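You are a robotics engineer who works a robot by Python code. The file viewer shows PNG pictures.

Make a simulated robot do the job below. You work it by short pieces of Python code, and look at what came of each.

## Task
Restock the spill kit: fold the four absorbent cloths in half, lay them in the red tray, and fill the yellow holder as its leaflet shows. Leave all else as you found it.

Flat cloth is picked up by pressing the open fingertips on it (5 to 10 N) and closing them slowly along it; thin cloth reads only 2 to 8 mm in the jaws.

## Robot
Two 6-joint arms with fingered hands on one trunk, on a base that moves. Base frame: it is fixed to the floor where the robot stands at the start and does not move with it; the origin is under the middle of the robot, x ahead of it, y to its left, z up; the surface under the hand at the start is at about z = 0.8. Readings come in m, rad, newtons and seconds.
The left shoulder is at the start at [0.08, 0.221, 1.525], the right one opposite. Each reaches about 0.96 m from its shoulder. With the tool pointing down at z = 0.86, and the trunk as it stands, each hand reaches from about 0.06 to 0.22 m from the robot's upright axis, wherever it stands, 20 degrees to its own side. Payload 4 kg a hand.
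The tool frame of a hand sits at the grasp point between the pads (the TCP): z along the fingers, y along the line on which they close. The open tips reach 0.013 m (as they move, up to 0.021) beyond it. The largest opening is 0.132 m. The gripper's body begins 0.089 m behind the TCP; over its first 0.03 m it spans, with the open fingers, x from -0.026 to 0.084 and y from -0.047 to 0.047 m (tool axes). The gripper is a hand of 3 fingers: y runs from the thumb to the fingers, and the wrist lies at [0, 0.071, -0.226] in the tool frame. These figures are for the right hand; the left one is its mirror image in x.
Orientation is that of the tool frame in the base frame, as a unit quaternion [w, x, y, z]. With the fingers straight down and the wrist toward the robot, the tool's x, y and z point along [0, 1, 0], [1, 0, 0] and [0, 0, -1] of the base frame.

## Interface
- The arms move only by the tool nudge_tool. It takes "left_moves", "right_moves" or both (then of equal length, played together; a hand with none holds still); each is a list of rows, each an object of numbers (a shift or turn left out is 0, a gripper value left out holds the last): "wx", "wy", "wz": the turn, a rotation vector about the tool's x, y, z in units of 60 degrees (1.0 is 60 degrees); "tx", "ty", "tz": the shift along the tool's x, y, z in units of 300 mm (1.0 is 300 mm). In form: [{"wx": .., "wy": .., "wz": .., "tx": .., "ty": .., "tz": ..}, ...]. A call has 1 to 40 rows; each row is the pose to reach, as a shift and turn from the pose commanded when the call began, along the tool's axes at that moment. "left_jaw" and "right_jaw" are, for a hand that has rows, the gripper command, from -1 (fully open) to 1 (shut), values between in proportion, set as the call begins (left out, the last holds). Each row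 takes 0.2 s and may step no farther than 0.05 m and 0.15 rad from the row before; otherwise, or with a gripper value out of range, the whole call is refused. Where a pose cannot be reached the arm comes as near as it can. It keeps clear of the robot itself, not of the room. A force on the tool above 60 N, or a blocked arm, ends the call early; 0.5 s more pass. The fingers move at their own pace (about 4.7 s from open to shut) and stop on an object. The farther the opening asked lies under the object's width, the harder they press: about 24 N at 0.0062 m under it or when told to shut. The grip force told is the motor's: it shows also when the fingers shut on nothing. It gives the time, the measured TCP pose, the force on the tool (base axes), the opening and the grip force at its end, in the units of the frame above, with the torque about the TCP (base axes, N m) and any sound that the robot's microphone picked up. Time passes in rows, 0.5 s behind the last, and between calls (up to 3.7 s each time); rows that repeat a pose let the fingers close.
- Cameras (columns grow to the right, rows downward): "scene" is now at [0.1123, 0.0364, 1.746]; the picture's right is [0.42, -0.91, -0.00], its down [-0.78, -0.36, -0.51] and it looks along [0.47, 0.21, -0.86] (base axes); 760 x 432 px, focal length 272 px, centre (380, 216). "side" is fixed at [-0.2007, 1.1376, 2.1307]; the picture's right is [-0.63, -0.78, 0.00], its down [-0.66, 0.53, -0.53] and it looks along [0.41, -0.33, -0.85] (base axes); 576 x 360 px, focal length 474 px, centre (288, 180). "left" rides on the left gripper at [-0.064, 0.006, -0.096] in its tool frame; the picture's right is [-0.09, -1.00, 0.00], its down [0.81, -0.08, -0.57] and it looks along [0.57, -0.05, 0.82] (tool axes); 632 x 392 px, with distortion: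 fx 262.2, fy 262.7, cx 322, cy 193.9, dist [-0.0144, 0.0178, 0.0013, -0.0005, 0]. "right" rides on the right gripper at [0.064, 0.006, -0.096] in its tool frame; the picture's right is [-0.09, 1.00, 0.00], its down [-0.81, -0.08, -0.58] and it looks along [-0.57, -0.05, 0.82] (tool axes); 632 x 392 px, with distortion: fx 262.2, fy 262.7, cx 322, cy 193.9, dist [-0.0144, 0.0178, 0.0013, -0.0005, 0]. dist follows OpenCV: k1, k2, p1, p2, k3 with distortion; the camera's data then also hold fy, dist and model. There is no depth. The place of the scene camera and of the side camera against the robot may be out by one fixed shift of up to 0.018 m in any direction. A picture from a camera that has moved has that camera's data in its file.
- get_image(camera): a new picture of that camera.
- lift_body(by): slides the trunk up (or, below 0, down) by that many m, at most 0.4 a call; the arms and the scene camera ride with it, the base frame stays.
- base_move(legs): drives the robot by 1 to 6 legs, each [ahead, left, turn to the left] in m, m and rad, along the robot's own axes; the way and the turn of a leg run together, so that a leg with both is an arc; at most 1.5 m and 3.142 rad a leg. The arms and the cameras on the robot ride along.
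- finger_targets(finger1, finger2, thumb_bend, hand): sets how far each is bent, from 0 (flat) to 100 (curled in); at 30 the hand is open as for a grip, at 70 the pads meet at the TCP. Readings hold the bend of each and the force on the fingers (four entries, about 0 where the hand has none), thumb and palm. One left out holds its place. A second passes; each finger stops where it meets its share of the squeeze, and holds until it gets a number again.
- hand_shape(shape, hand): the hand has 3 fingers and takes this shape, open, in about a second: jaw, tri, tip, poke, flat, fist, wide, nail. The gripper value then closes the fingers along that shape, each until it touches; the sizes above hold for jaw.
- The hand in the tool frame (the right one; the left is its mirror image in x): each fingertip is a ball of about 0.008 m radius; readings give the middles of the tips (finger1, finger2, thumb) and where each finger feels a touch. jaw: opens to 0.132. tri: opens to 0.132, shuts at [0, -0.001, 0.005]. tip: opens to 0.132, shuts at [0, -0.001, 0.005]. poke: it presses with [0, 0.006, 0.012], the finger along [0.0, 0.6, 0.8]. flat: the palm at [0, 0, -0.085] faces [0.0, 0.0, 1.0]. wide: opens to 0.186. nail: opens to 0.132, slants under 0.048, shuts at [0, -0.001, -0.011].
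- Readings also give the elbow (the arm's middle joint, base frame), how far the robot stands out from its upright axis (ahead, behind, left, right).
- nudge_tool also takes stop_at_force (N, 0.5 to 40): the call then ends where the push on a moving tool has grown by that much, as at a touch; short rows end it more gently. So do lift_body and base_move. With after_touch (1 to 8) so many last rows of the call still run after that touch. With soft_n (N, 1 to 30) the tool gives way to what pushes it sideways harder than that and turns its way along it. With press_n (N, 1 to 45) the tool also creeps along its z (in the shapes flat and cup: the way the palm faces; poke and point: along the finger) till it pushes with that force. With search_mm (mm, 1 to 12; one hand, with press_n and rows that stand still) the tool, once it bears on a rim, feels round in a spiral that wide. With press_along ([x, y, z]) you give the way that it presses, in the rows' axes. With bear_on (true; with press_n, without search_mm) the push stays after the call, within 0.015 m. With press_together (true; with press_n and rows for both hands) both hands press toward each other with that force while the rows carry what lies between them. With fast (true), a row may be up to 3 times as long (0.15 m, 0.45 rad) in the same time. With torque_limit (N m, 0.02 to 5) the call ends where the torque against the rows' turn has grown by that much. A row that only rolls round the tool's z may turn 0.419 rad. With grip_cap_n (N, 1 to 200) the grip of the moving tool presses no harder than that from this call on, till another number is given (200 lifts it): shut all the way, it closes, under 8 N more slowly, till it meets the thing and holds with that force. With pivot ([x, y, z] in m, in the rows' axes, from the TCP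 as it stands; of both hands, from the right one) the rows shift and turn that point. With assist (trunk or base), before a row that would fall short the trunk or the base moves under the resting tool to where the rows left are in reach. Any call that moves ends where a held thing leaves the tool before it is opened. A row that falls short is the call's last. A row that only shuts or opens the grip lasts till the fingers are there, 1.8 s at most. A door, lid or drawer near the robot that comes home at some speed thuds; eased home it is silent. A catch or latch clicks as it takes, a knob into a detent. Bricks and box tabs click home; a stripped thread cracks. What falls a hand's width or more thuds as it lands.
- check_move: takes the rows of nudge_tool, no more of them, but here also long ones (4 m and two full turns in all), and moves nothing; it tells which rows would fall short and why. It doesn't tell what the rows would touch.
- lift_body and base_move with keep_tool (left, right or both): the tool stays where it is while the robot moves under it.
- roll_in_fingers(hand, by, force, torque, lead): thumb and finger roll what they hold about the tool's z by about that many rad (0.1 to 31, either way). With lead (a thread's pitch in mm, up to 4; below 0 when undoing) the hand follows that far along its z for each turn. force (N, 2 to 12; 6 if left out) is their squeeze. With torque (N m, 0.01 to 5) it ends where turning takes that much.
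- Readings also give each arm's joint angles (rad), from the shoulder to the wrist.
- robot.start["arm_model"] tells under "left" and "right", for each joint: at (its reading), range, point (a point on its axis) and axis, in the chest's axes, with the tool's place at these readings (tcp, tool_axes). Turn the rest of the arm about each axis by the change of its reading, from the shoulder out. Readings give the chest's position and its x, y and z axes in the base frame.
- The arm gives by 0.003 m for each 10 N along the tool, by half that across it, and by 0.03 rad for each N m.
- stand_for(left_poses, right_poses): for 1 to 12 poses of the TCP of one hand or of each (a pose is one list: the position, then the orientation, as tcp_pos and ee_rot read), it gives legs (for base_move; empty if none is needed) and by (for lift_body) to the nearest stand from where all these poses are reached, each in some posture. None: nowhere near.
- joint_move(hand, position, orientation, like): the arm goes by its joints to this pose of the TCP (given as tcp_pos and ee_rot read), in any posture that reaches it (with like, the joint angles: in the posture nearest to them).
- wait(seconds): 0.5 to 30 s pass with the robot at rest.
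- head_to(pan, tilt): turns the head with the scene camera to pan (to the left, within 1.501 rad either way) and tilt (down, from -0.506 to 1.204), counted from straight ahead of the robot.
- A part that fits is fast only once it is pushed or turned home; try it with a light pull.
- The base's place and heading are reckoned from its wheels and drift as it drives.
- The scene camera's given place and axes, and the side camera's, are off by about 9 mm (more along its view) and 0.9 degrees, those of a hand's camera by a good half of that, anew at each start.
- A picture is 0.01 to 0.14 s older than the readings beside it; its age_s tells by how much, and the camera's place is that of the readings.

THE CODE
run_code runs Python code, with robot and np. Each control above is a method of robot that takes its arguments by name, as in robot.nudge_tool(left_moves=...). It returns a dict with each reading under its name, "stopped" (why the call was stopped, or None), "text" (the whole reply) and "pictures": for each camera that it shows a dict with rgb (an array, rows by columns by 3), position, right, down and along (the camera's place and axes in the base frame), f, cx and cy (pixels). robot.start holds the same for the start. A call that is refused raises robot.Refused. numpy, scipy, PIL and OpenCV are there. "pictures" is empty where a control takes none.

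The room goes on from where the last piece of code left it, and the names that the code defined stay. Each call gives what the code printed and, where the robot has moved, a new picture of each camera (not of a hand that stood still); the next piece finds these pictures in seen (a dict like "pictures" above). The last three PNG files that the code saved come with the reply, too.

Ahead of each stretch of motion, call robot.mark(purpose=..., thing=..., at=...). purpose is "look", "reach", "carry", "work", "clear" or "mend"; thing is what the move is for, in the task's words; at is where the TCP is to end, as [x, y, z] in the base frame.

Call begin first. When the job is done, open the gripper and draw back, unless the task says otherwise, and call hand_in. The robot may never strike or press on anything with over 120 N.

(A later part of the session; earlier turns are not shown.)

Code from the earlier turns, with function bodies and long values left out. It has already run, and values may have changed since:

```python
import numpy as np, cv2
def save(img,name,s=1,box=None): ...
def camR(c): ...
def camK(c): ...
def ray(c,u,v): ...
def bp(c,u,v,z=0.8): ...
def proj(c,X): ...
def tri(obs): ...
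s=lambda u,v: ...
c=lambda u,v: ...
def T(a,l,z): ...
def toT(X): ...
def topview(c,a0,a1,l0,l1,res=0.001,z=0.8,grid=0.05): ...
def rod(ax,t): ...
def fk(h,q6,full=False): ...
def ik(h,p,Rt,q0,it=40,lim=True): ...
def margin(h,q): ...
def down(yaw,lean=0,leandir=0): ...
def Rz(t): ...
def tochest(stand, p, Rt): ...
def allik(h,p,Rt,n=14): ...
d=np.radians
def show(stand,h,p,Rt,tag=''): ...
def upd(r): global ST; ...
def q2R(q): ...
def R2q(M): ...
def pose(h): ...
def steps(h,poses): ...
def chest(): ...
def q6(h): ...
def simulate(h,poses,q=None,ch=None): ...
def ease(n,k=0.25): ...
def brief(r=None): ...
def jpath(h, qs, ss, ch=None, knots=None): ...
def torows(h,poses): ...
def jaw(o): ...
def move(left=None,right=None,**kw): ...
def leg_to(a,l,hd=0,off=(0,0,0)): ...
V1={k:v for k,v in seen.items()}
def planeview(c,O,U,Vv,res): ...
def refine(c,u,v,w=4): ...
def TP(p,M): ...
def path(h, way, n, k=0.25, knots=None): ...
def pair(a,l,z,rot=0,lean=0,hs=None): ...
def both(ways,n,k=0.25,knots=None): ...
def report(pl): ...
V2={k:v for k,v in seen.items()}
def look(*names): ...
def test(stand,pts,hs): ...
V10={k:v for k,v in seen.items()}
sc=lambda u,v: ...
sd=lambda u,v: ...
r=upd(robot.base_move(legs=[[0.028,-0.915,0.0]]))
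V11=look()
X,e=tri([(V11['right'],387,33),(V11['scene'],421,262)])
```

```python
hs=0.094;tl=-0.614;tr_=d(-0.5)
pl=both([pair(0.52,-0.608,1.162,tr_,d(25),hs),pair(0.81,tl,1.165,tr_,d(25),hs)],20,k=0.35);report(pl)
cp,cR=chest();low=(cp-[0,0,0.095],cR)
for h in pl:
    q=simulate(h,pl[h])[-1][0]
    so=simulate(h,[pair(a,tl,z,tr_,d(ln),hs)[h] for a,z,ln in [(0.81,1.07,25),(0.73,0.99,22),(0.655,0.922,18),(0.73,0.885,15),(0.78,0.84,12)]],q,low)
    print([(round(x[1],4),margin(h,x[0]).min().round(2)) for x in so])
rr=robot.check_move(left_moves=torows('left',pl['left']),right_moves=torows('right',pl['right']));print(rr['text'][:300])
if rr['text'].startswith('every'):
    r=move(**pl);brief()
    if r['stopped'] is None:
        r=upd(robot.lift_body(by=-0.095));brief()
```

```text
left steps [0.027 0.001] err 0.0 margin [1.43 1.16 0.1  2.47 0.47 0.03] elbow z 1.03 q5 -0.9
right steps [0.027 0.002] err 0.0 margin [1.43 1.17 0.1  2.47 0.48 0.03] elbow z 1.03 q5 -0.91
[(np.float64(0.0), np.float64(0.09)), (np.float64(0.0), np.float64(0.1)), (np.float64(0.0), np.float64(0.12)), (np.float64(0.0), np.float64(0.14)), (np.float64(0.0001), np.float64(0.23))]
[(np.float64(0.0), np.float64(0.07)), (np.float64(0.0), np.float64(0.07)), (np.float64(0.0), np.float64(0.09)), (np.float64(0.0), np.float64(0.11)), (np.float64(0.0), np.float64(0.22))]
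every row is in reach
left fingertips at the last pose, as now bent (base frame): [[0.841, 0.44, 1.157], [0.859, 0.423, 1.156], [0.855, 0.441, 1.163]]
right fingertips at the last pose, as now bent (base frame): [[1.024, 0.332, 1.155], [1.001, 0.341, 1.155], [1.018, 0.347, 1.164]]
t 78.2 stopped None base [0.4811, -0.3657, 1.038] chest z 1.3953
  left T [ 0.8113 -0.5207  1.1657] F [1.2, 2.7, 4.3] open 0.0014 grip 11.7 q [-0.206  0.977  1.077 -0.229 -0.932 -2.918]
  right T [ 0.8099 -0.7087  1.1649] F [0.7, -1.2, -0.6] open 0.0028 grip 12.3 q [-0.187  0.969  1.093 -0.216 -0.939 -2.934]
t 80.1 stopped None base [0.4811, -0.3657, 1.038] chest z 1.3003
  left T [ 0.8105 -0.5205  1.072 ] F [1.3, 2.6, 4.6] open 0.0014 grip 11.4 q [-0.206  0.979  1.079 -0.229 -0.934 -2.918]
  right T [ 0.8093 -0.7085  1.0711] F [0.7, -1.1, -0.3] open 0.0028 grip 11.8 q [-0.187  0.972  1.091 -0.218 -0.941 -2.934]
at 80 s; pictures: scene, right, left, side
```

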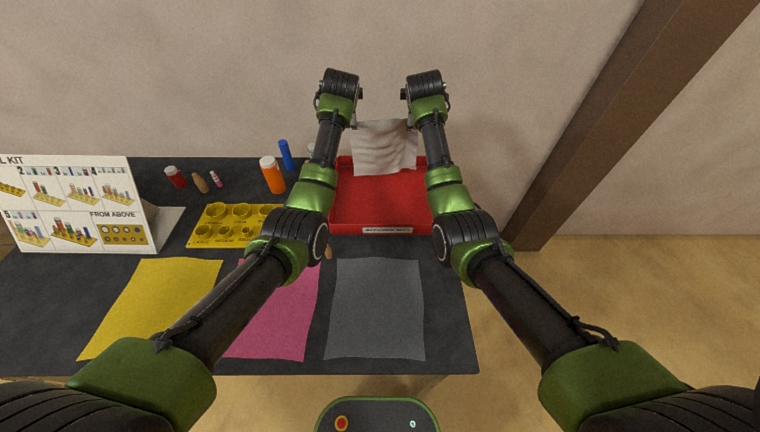

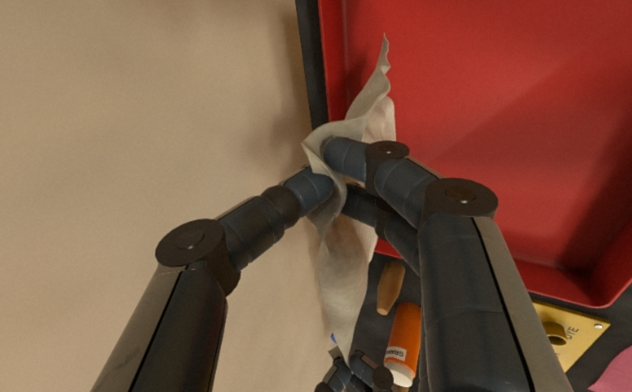

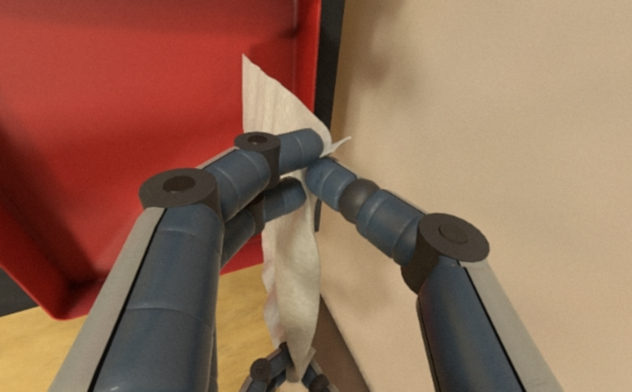

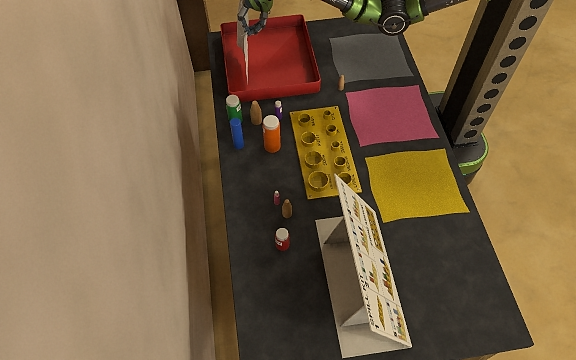

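```python
robot.mark(purpose='work',thing='white absorbent cloth: lay its first half in the red tray',at=T(0.655,tl,0.925).tolist())
pl=both([pair(0.79,tl,1.054,tr_,d(25),hs),pair(0.72,tl,0.99,tr_,d(22),hs),pair(0.655,tl,0.928,tr_,d(18),hs)],16,k=0.25);report(pl)
r=move(**pl);brief()
V12=look()
ims=[topview(V12[k],0.55,0.93,-0.83,-0.42,res=0.0008,z=0.805) for k in ['left','right','scene']]
save(np.hstack(ims),'a.png',1.0)
save(V12['side']['rgb'],'b.png',8,(205,0,365,125))
```

```text
left steps [0.016 0.013] err 0.0001 margin [1.61 1.19 0.99 2.62 0.92 0.09] elbow z 0.989 q5 -0.92
right steps [0.016 0.013] err 0.0001 margin [1.64 1.19 0.97 2.64 0.92 0.07] elbow z 0.987 q5 -0.93
t 84.2 stopped None base [0.4811, -0.3657, 1.038] chest z 1.3003
  left T [ 0.6549 -0.5201  0.9278] F [1.3, 1.4, 4.6] open 0.0014 grip 12.2 q [-0.258  0.489  1.599 -0.244 -1.101 -2.889]
  right T [ 0.6537 -0.708   0.9276] F [0.9, -0.2, -0.1] open 0.0028 grip 12.8 q [-0.229  0.478  1.614 -0.215 -1.098 -2.922]
at 84 s; pictures: scene, right, left, side, a.png, b.png
```

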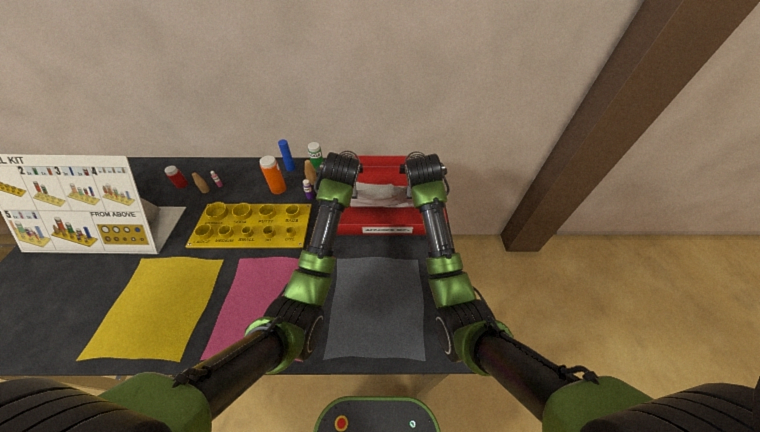

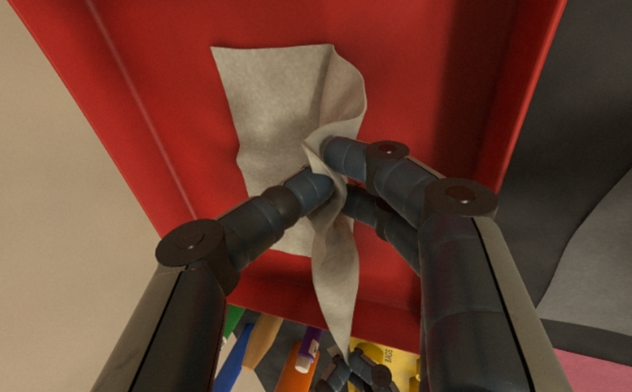

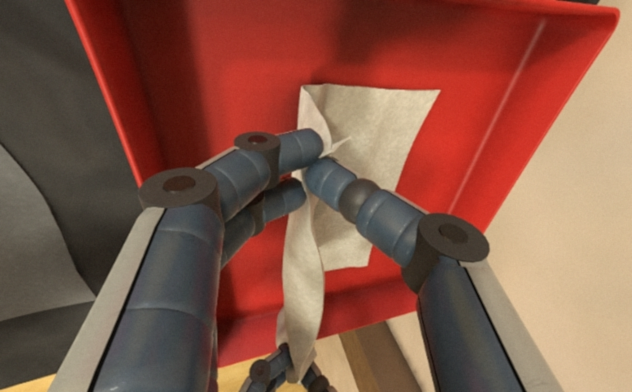

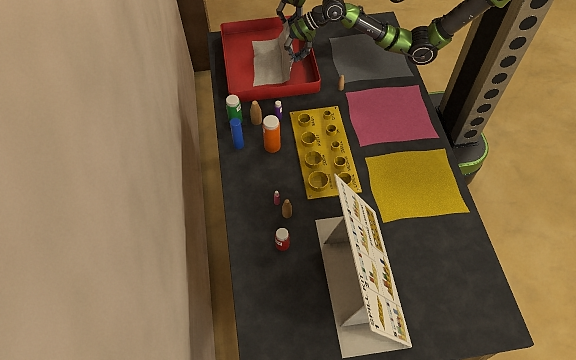

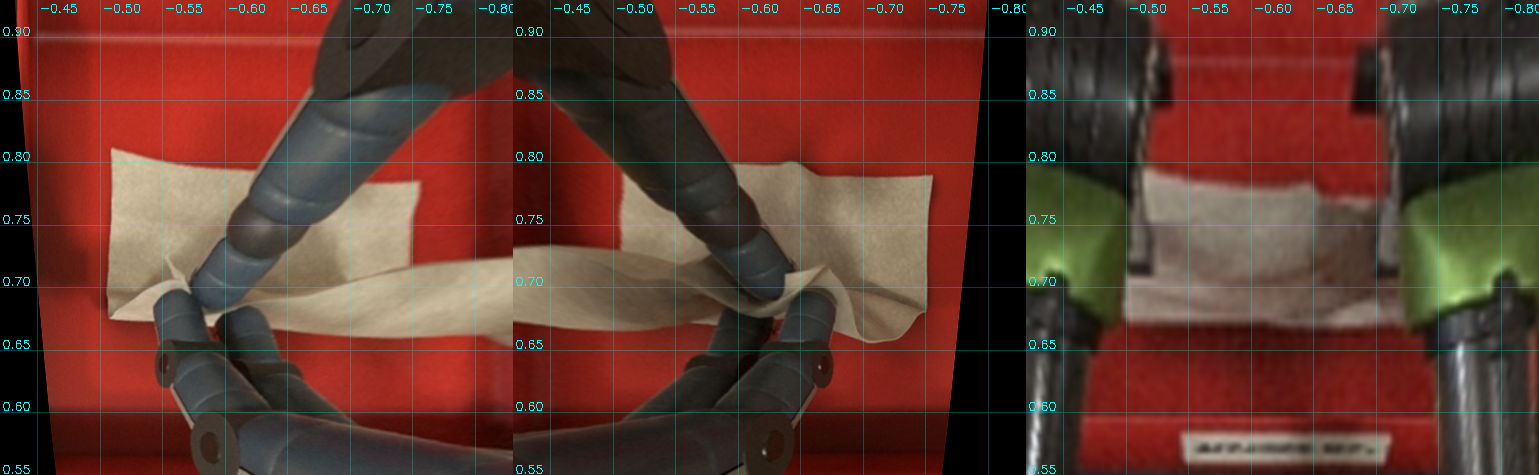

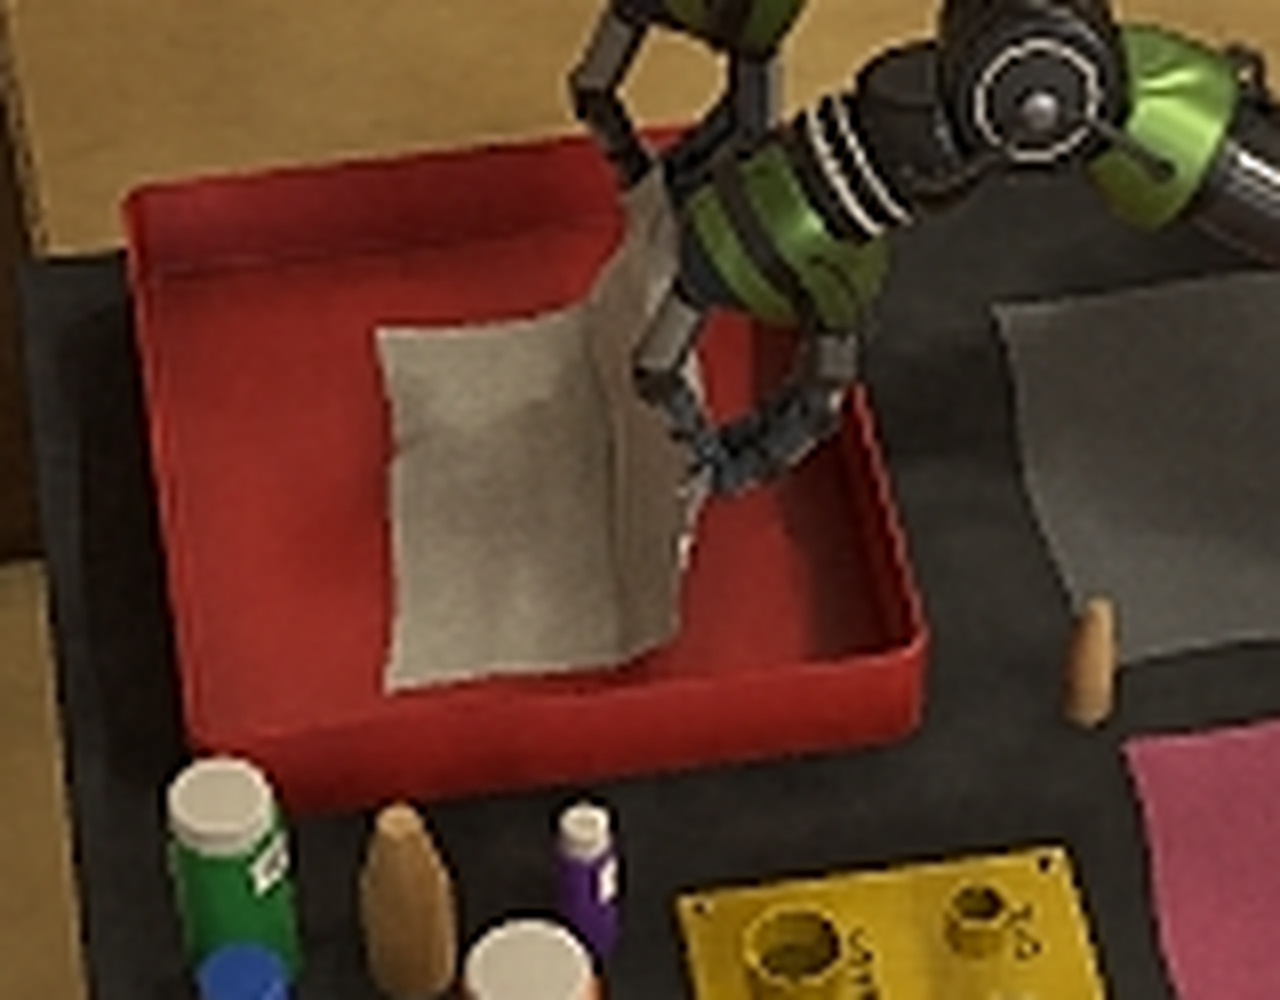

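```python
robot.mark(purpose='work',thing='white absorbent cloth: fold the held half over',at=T(0.775,-0.631,0.838).tolist())
rt=d(-6)
pl=both([pair(0.632,-0.62,0.903,d(-3),d(17),hs),pair(0.70,-0.627,0.892,d(-5),d(16),hs),pair(0.775,-0.631,0.838,rt,d(15),0.095)],18,k=0.2,knots=[0,0.25,0.6,1]);report(pl)
r=move(**pl);brief()
V12=look()
ims=[topview(V12[k],0.55,0.93,-0.83,-0.42,res=0.0008,z=0.805) for k in ['left','right','scene']]
save(np.hstack(ims),'a.png',1.0)
save(V12['side']['rgb'],'b.png',8,(205,0,365,125))
```

```text
left steps [0.018 0.012] err 0.0001 margin [1.6  1.16 0.37 2.62 0.92 0.04] elbow z 0.977 q5 -0.46
right steps [0.016 0.014] err 0.0001 margin [1.63 1.33 0.7  2.49 0.91 0.09] elbow z 0.971 q5 -0.66
t 89.0 stopped None base [0.4811, -0.3657, 1.038] chest z 1.3003
  left T [ 0.7853 -0.5362  0.8383] F [0.5, 0.9, 3.2] open 0.0014 grip 12.2 q [-0.211  0.948  0.524 -0.201 -0.52  -2.906]
  right T [ 0.7649 -0.7262  0.8376] F [0.3, -1.4, -0.6] open 0.0028 grip 12.4 q [-0.18   0.806  0.794 -0.37  -0.689 -2.688]
at 89 s; pictures: scene, right, left, side, a.png, b.png
```

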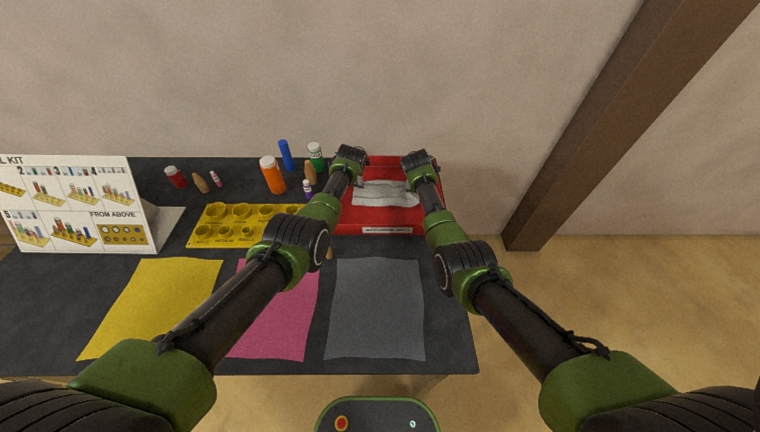

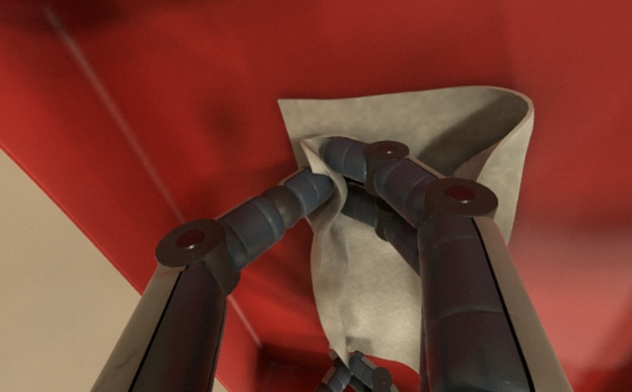

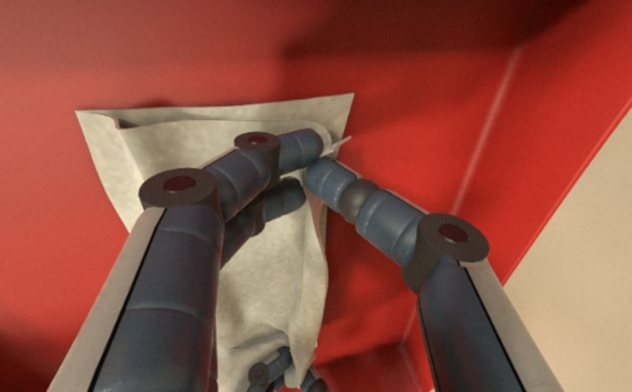

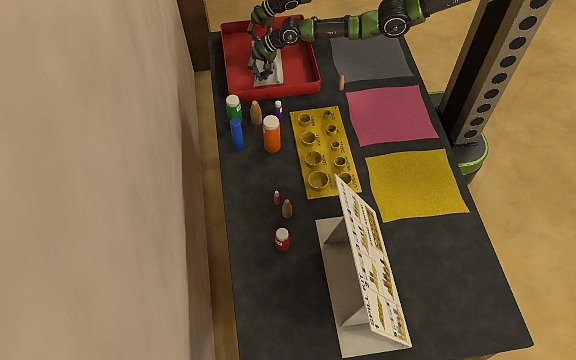

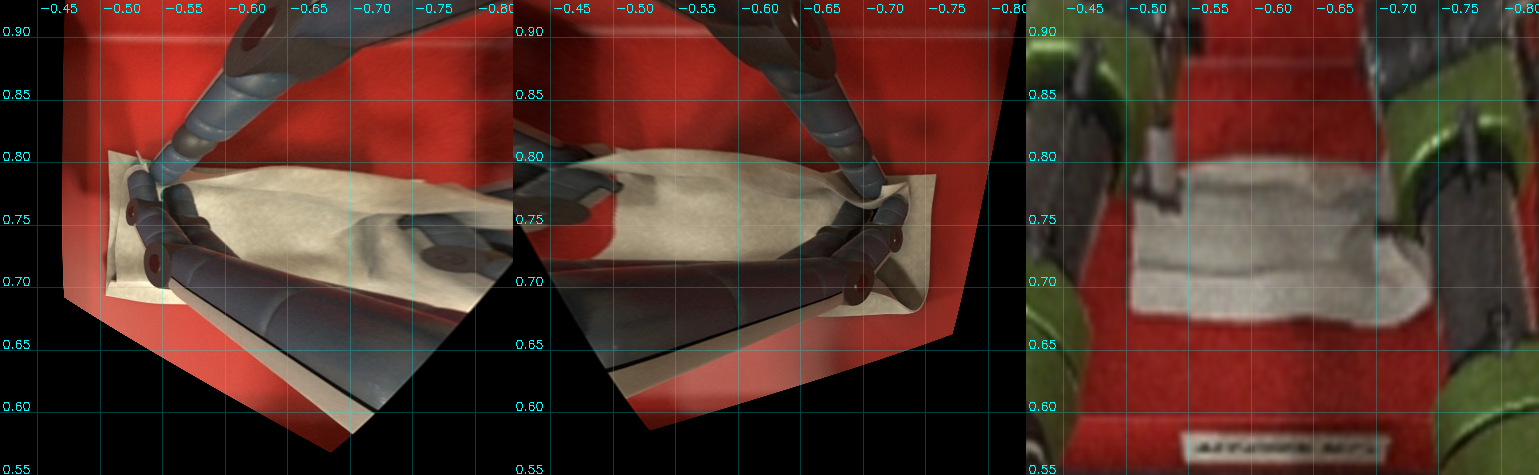

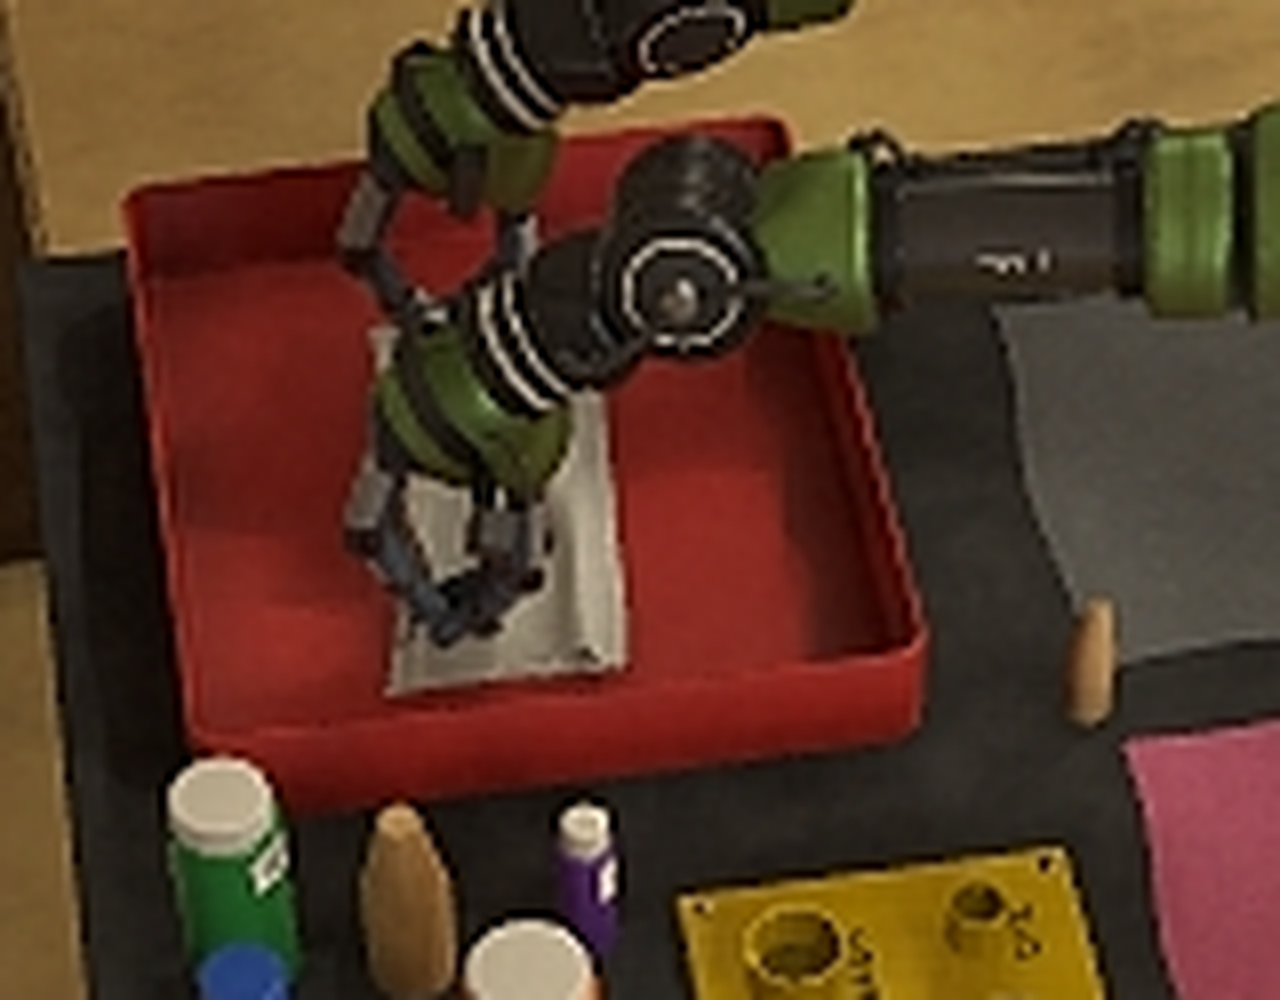

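```python
save(V12['right']['rgb'],'a.png',5,(260,70,550,390))
save(V12['left']['rgb'],'b.png',5,(70,70,380,390))
```

```text
at 89 s; pictures: a.png, b.png
```

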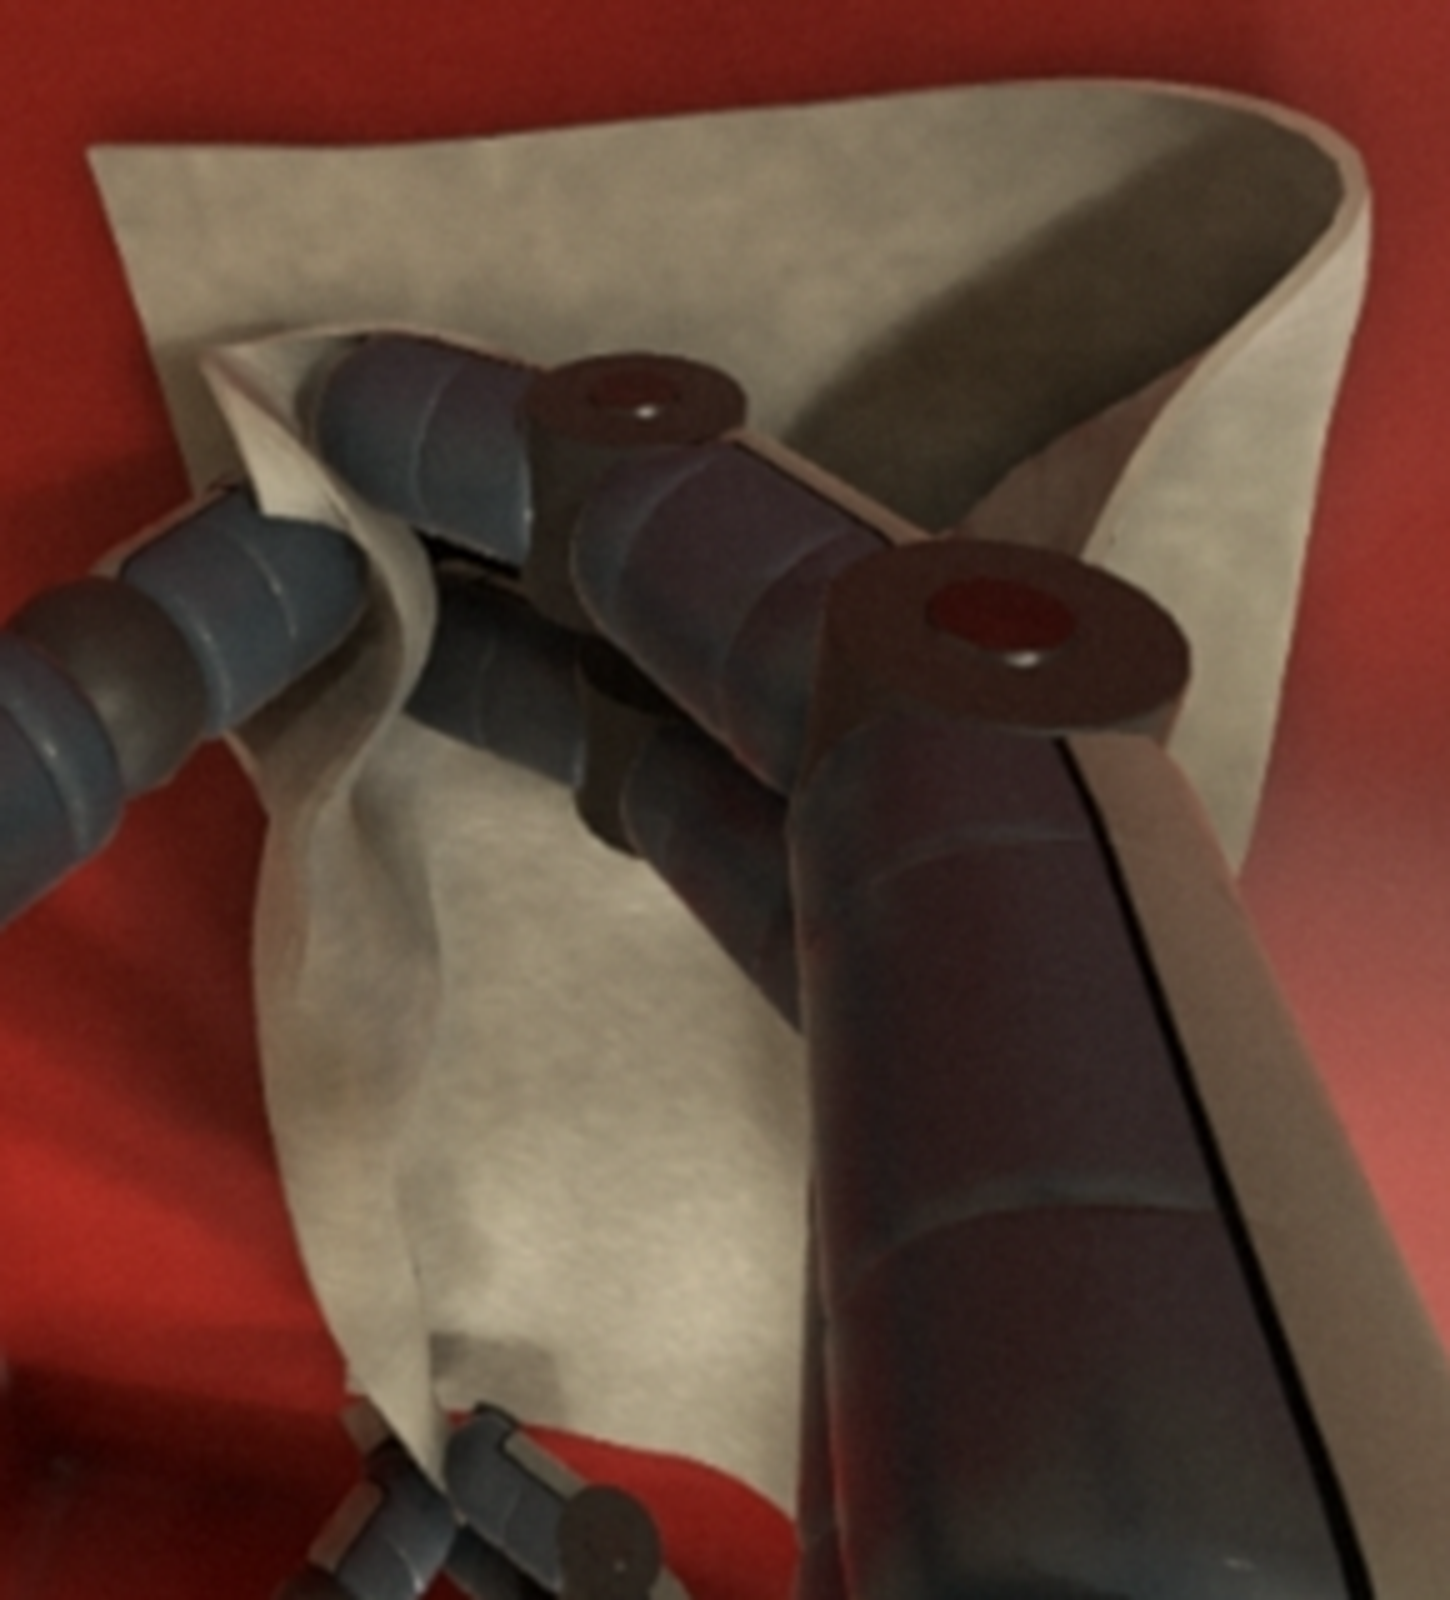

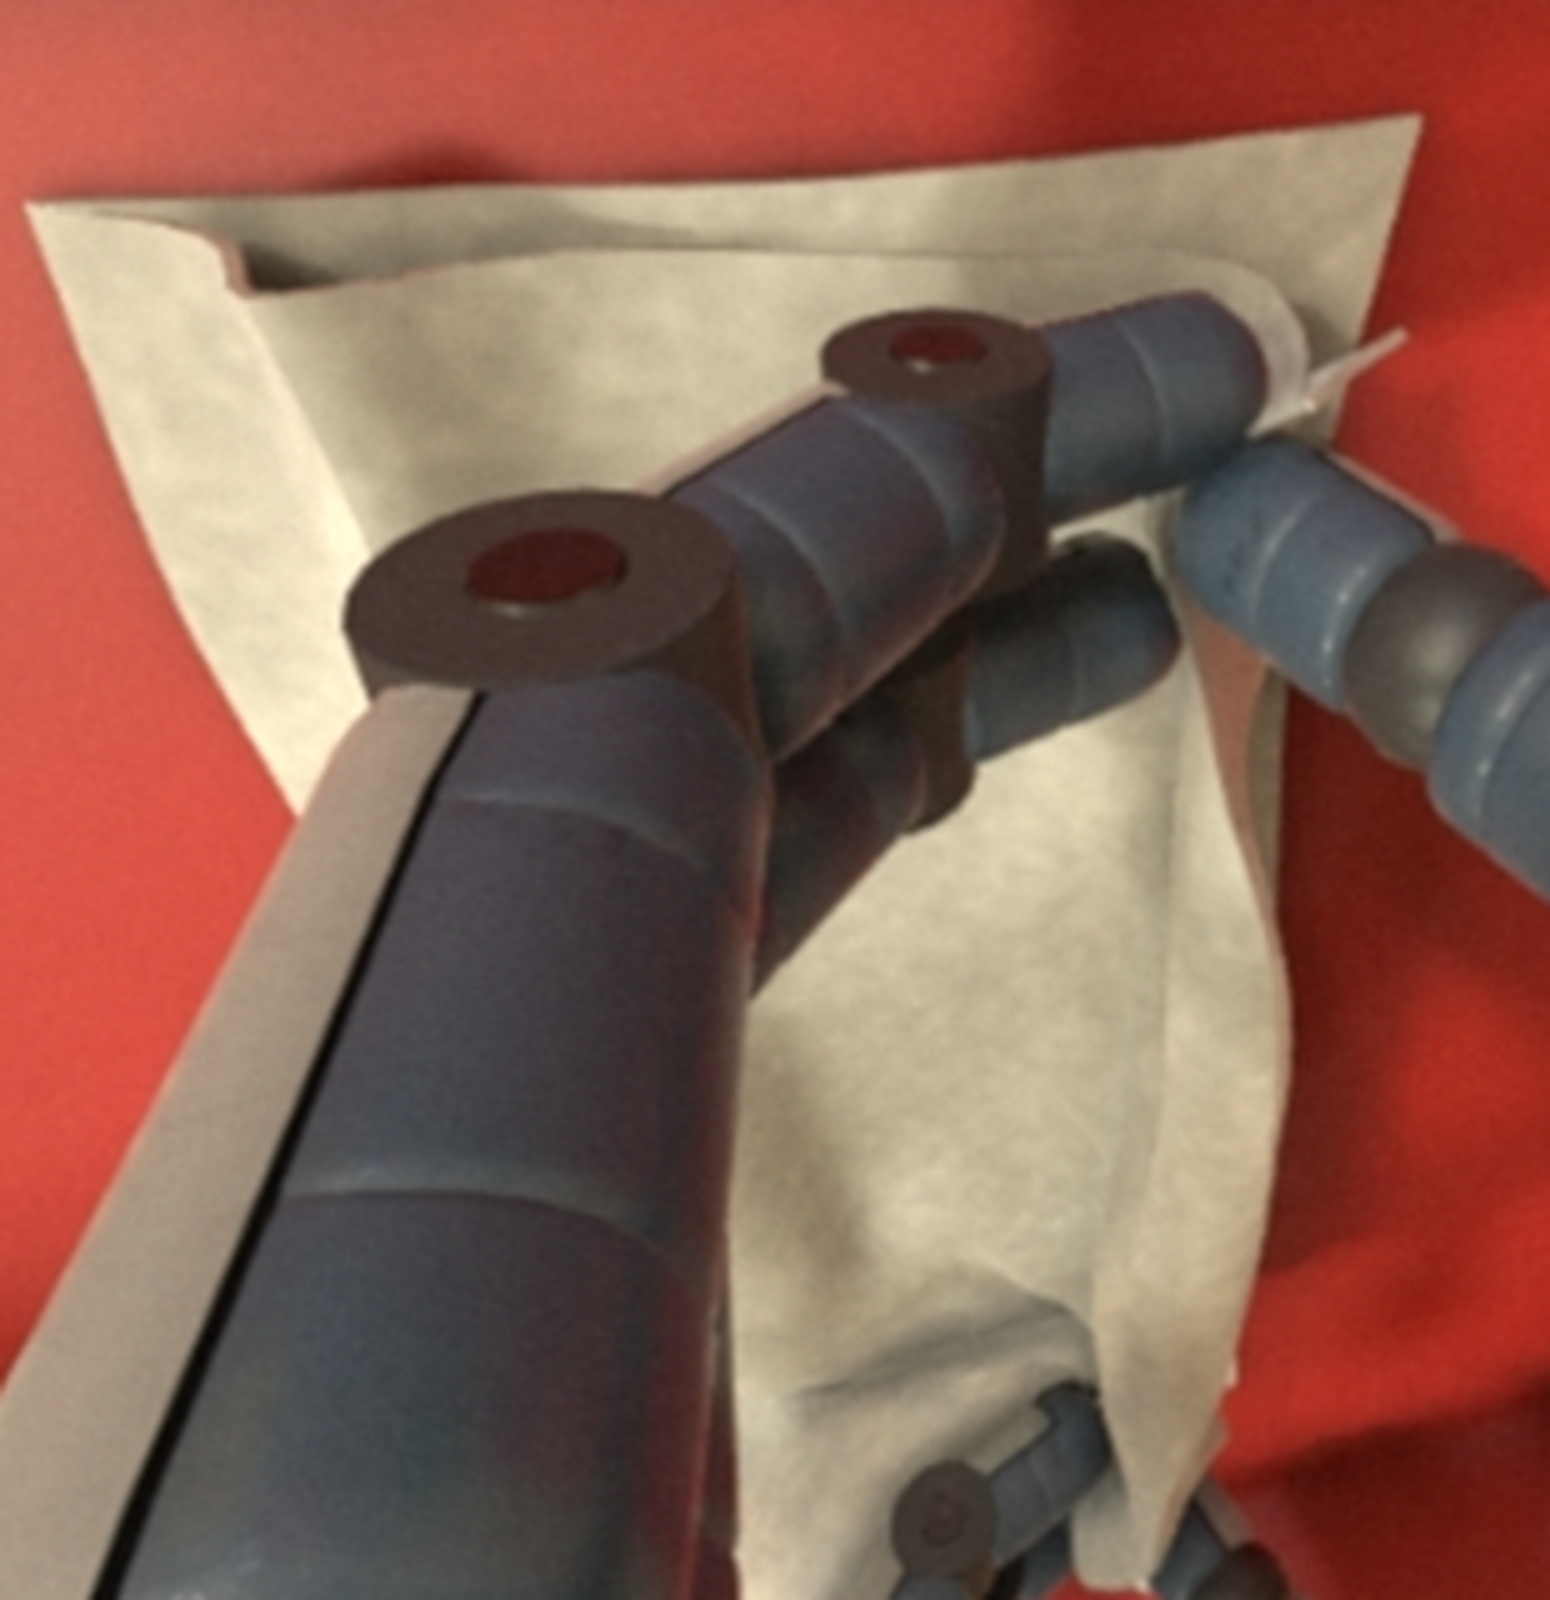

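```python
robot.mark(purpose='mend',thing='white absorbent cloth: move the crease to the middle',at=T(0.763,-0.631,0.836).tolist())
rt=d(-5)
pl=both([pair(0.705,-0.631,0.905,rt,d(15),hs),pair(0.648,-0.631,0.908,rt,d(15),hs),pair(0.616,-0.631,0.875,rt,d(12),hs)],12,k=0.25);report(pl)
r=move(**pl);brief()
V12=look()
ims=[topview(V12[k],0.55,0.93,-0.83,-0.42,res=0.0008,z=0.805) for k in ['left','right','scene']]
save(np.hstack(ims),'a.png',1.0)
save(V12['side']['rgb'],'b.png',8,(205,0,365,125))
```

```text
left steps [0.022 0.02 ] err 0.0001 margin [1.59 1.22 0.5  2.67 0.91 0.04] elbow z 0.977 q5 -0.53
right steps [0.022 0.02 ] err 0.0 margin [1.64 1.35 0.76 2.5  0.86 0.15] elbow z 0.967 q5 -0.7
t 92.8 stopped None base [0.4811, -0.3657, 1.038] chest z 1.3003
  left T [ 0.6242 -0.537   0.8747] F [0.7, 2.2, 3.1] open 0.0014 grip 12.2 q [-0.279  0.433  1.564 -0.178 -1.103 -2.939]
  right T [ 0.6071 -0.7247  0.8758] F [-0.3, -1.2, -0.6] open 0.003 grip 11.5 q [-0.223  0.375  1.658 -0.258 -1.159 -2.843]
at 93 s; pictures: scene, right, left, side, a.png, b.png
```

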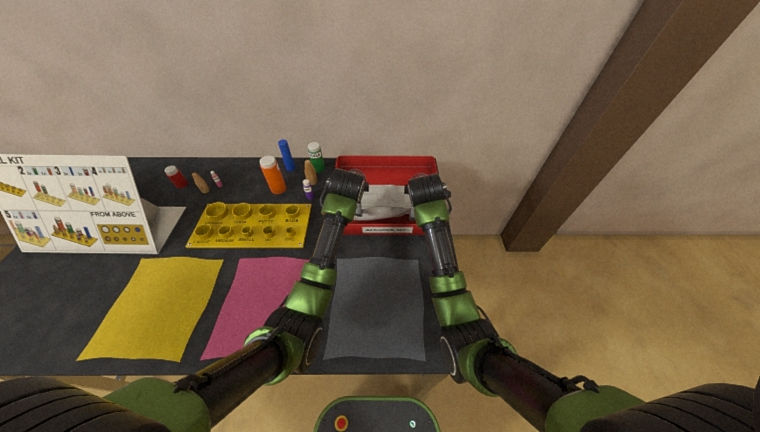

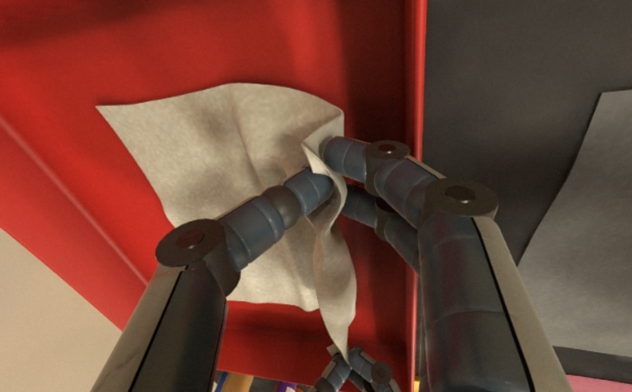

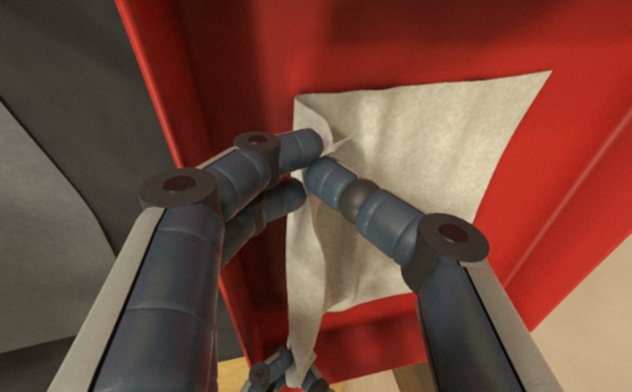

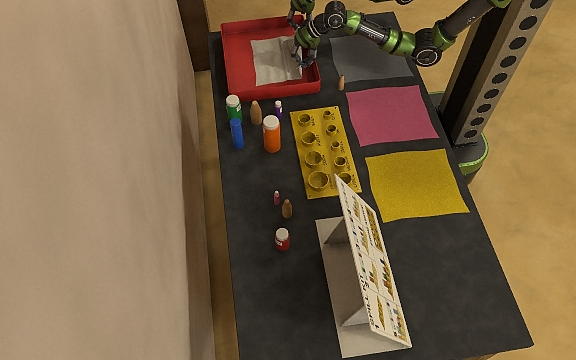

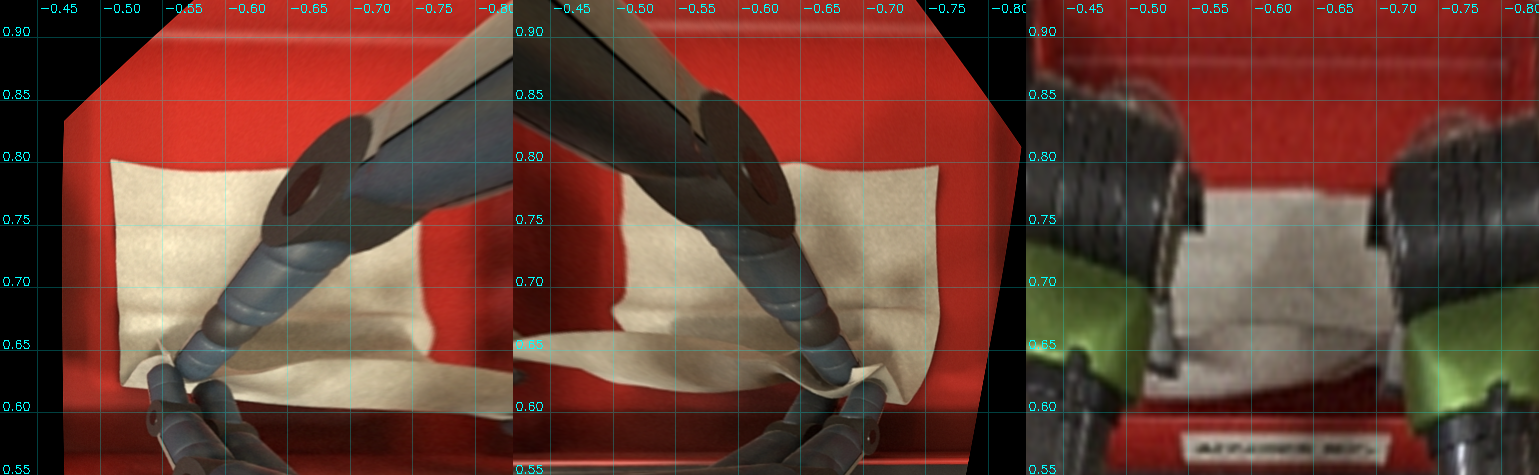

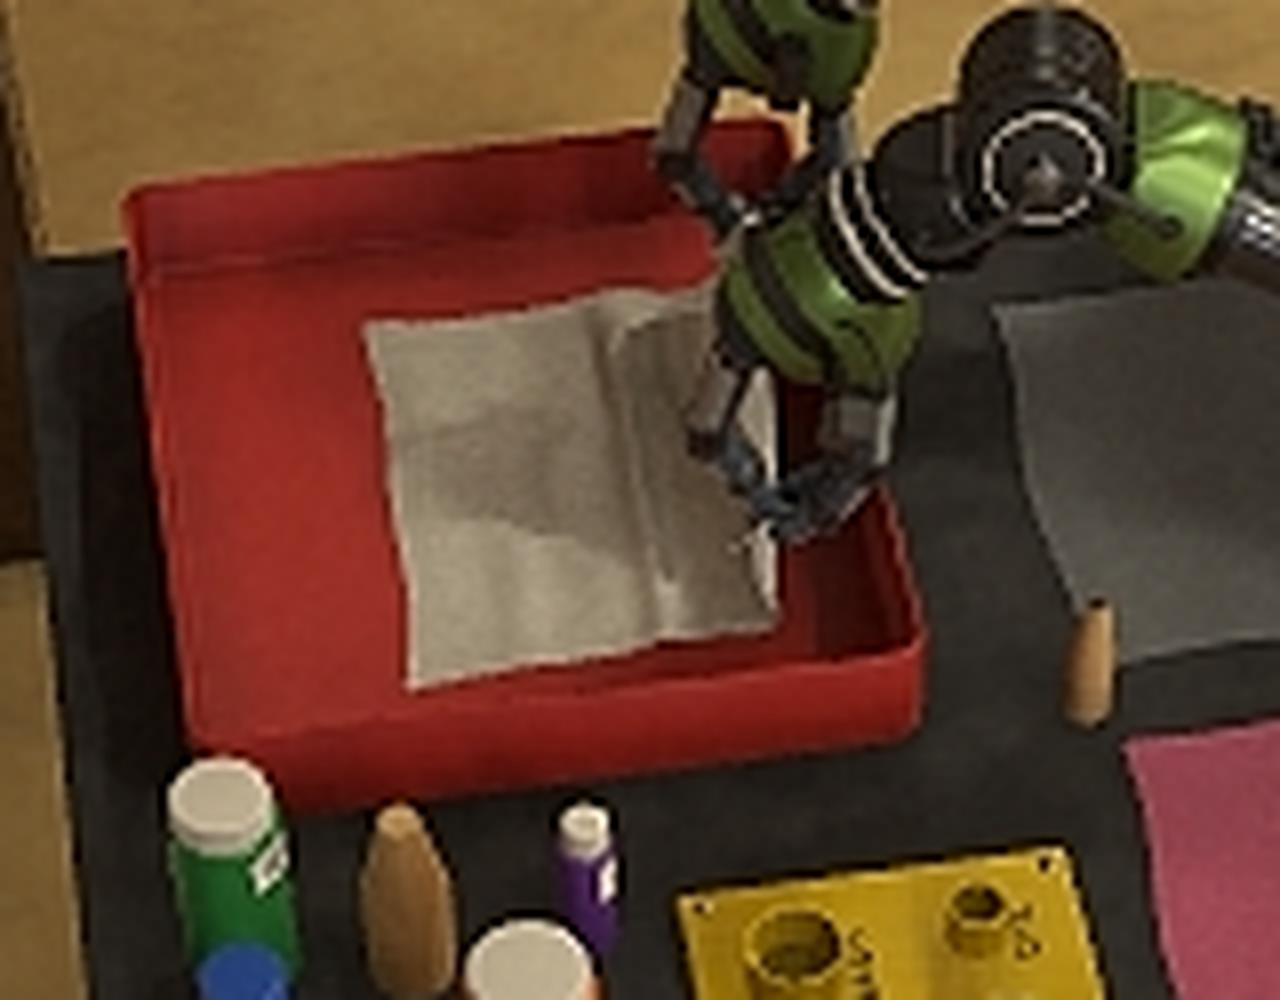

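```python
robot.mark(purpose='work',thing='white absorbent cloth: fold the held half over',at=T(0.77,-0.634,0.834).tolist())
rt=d(-1.5)
pl=both([pair(0.69,-0.633,0.868,d(-3),d(13),hs),pair(0.770,-0.634,0.834,rt,d(15),0.096)],12,k=0.3);report(pl)
r=move(**pl);brief()
def traypics():
    global V12
    V12=look()
    ims=[topview(V12[k],0.55,0.93,-0.83,-0.42,res=0.0008,z=0.807) for k in ['left','right','scene']]
    save(np.hstack(ims),'a.png',1.0)
    save(V12['side']['rgb'],'b.png',6,(205,0,365,125))
traypics()
```

```text
left steps [0.017 0.009] err 0.0 margin [1.59 1.25 0.53 2.53 0.92 0.06] elbow z 0.98 q5 -0.55
right steps [0.018 0.009] err 0.0 margin [1.65 1.33 0.68 2.61 0.86 0.13] elbow z 0.969 q5 -0.62
t 96.7 stopped None base [0.4811, -0.3657, 1.038] chest z 1.3003
  left T [ 0.7721 -0.5385  0.8339] F [0.7, 2.2, 3.7] open 0.0014 grip 12.5 q [-0.232  0.88   0.644 -0.314 -0.599 -2.756]
  right T [ 0.7676 -0.7294  0.8343] F [0.2, -0.6, -0.4] open 0.003 grip 12.3 q [-0.157  0.808  0.782 -0.239 -0.648 -2.85 ]
at 97 s; pictures: scene, right, left, side, a.png, b.png
```

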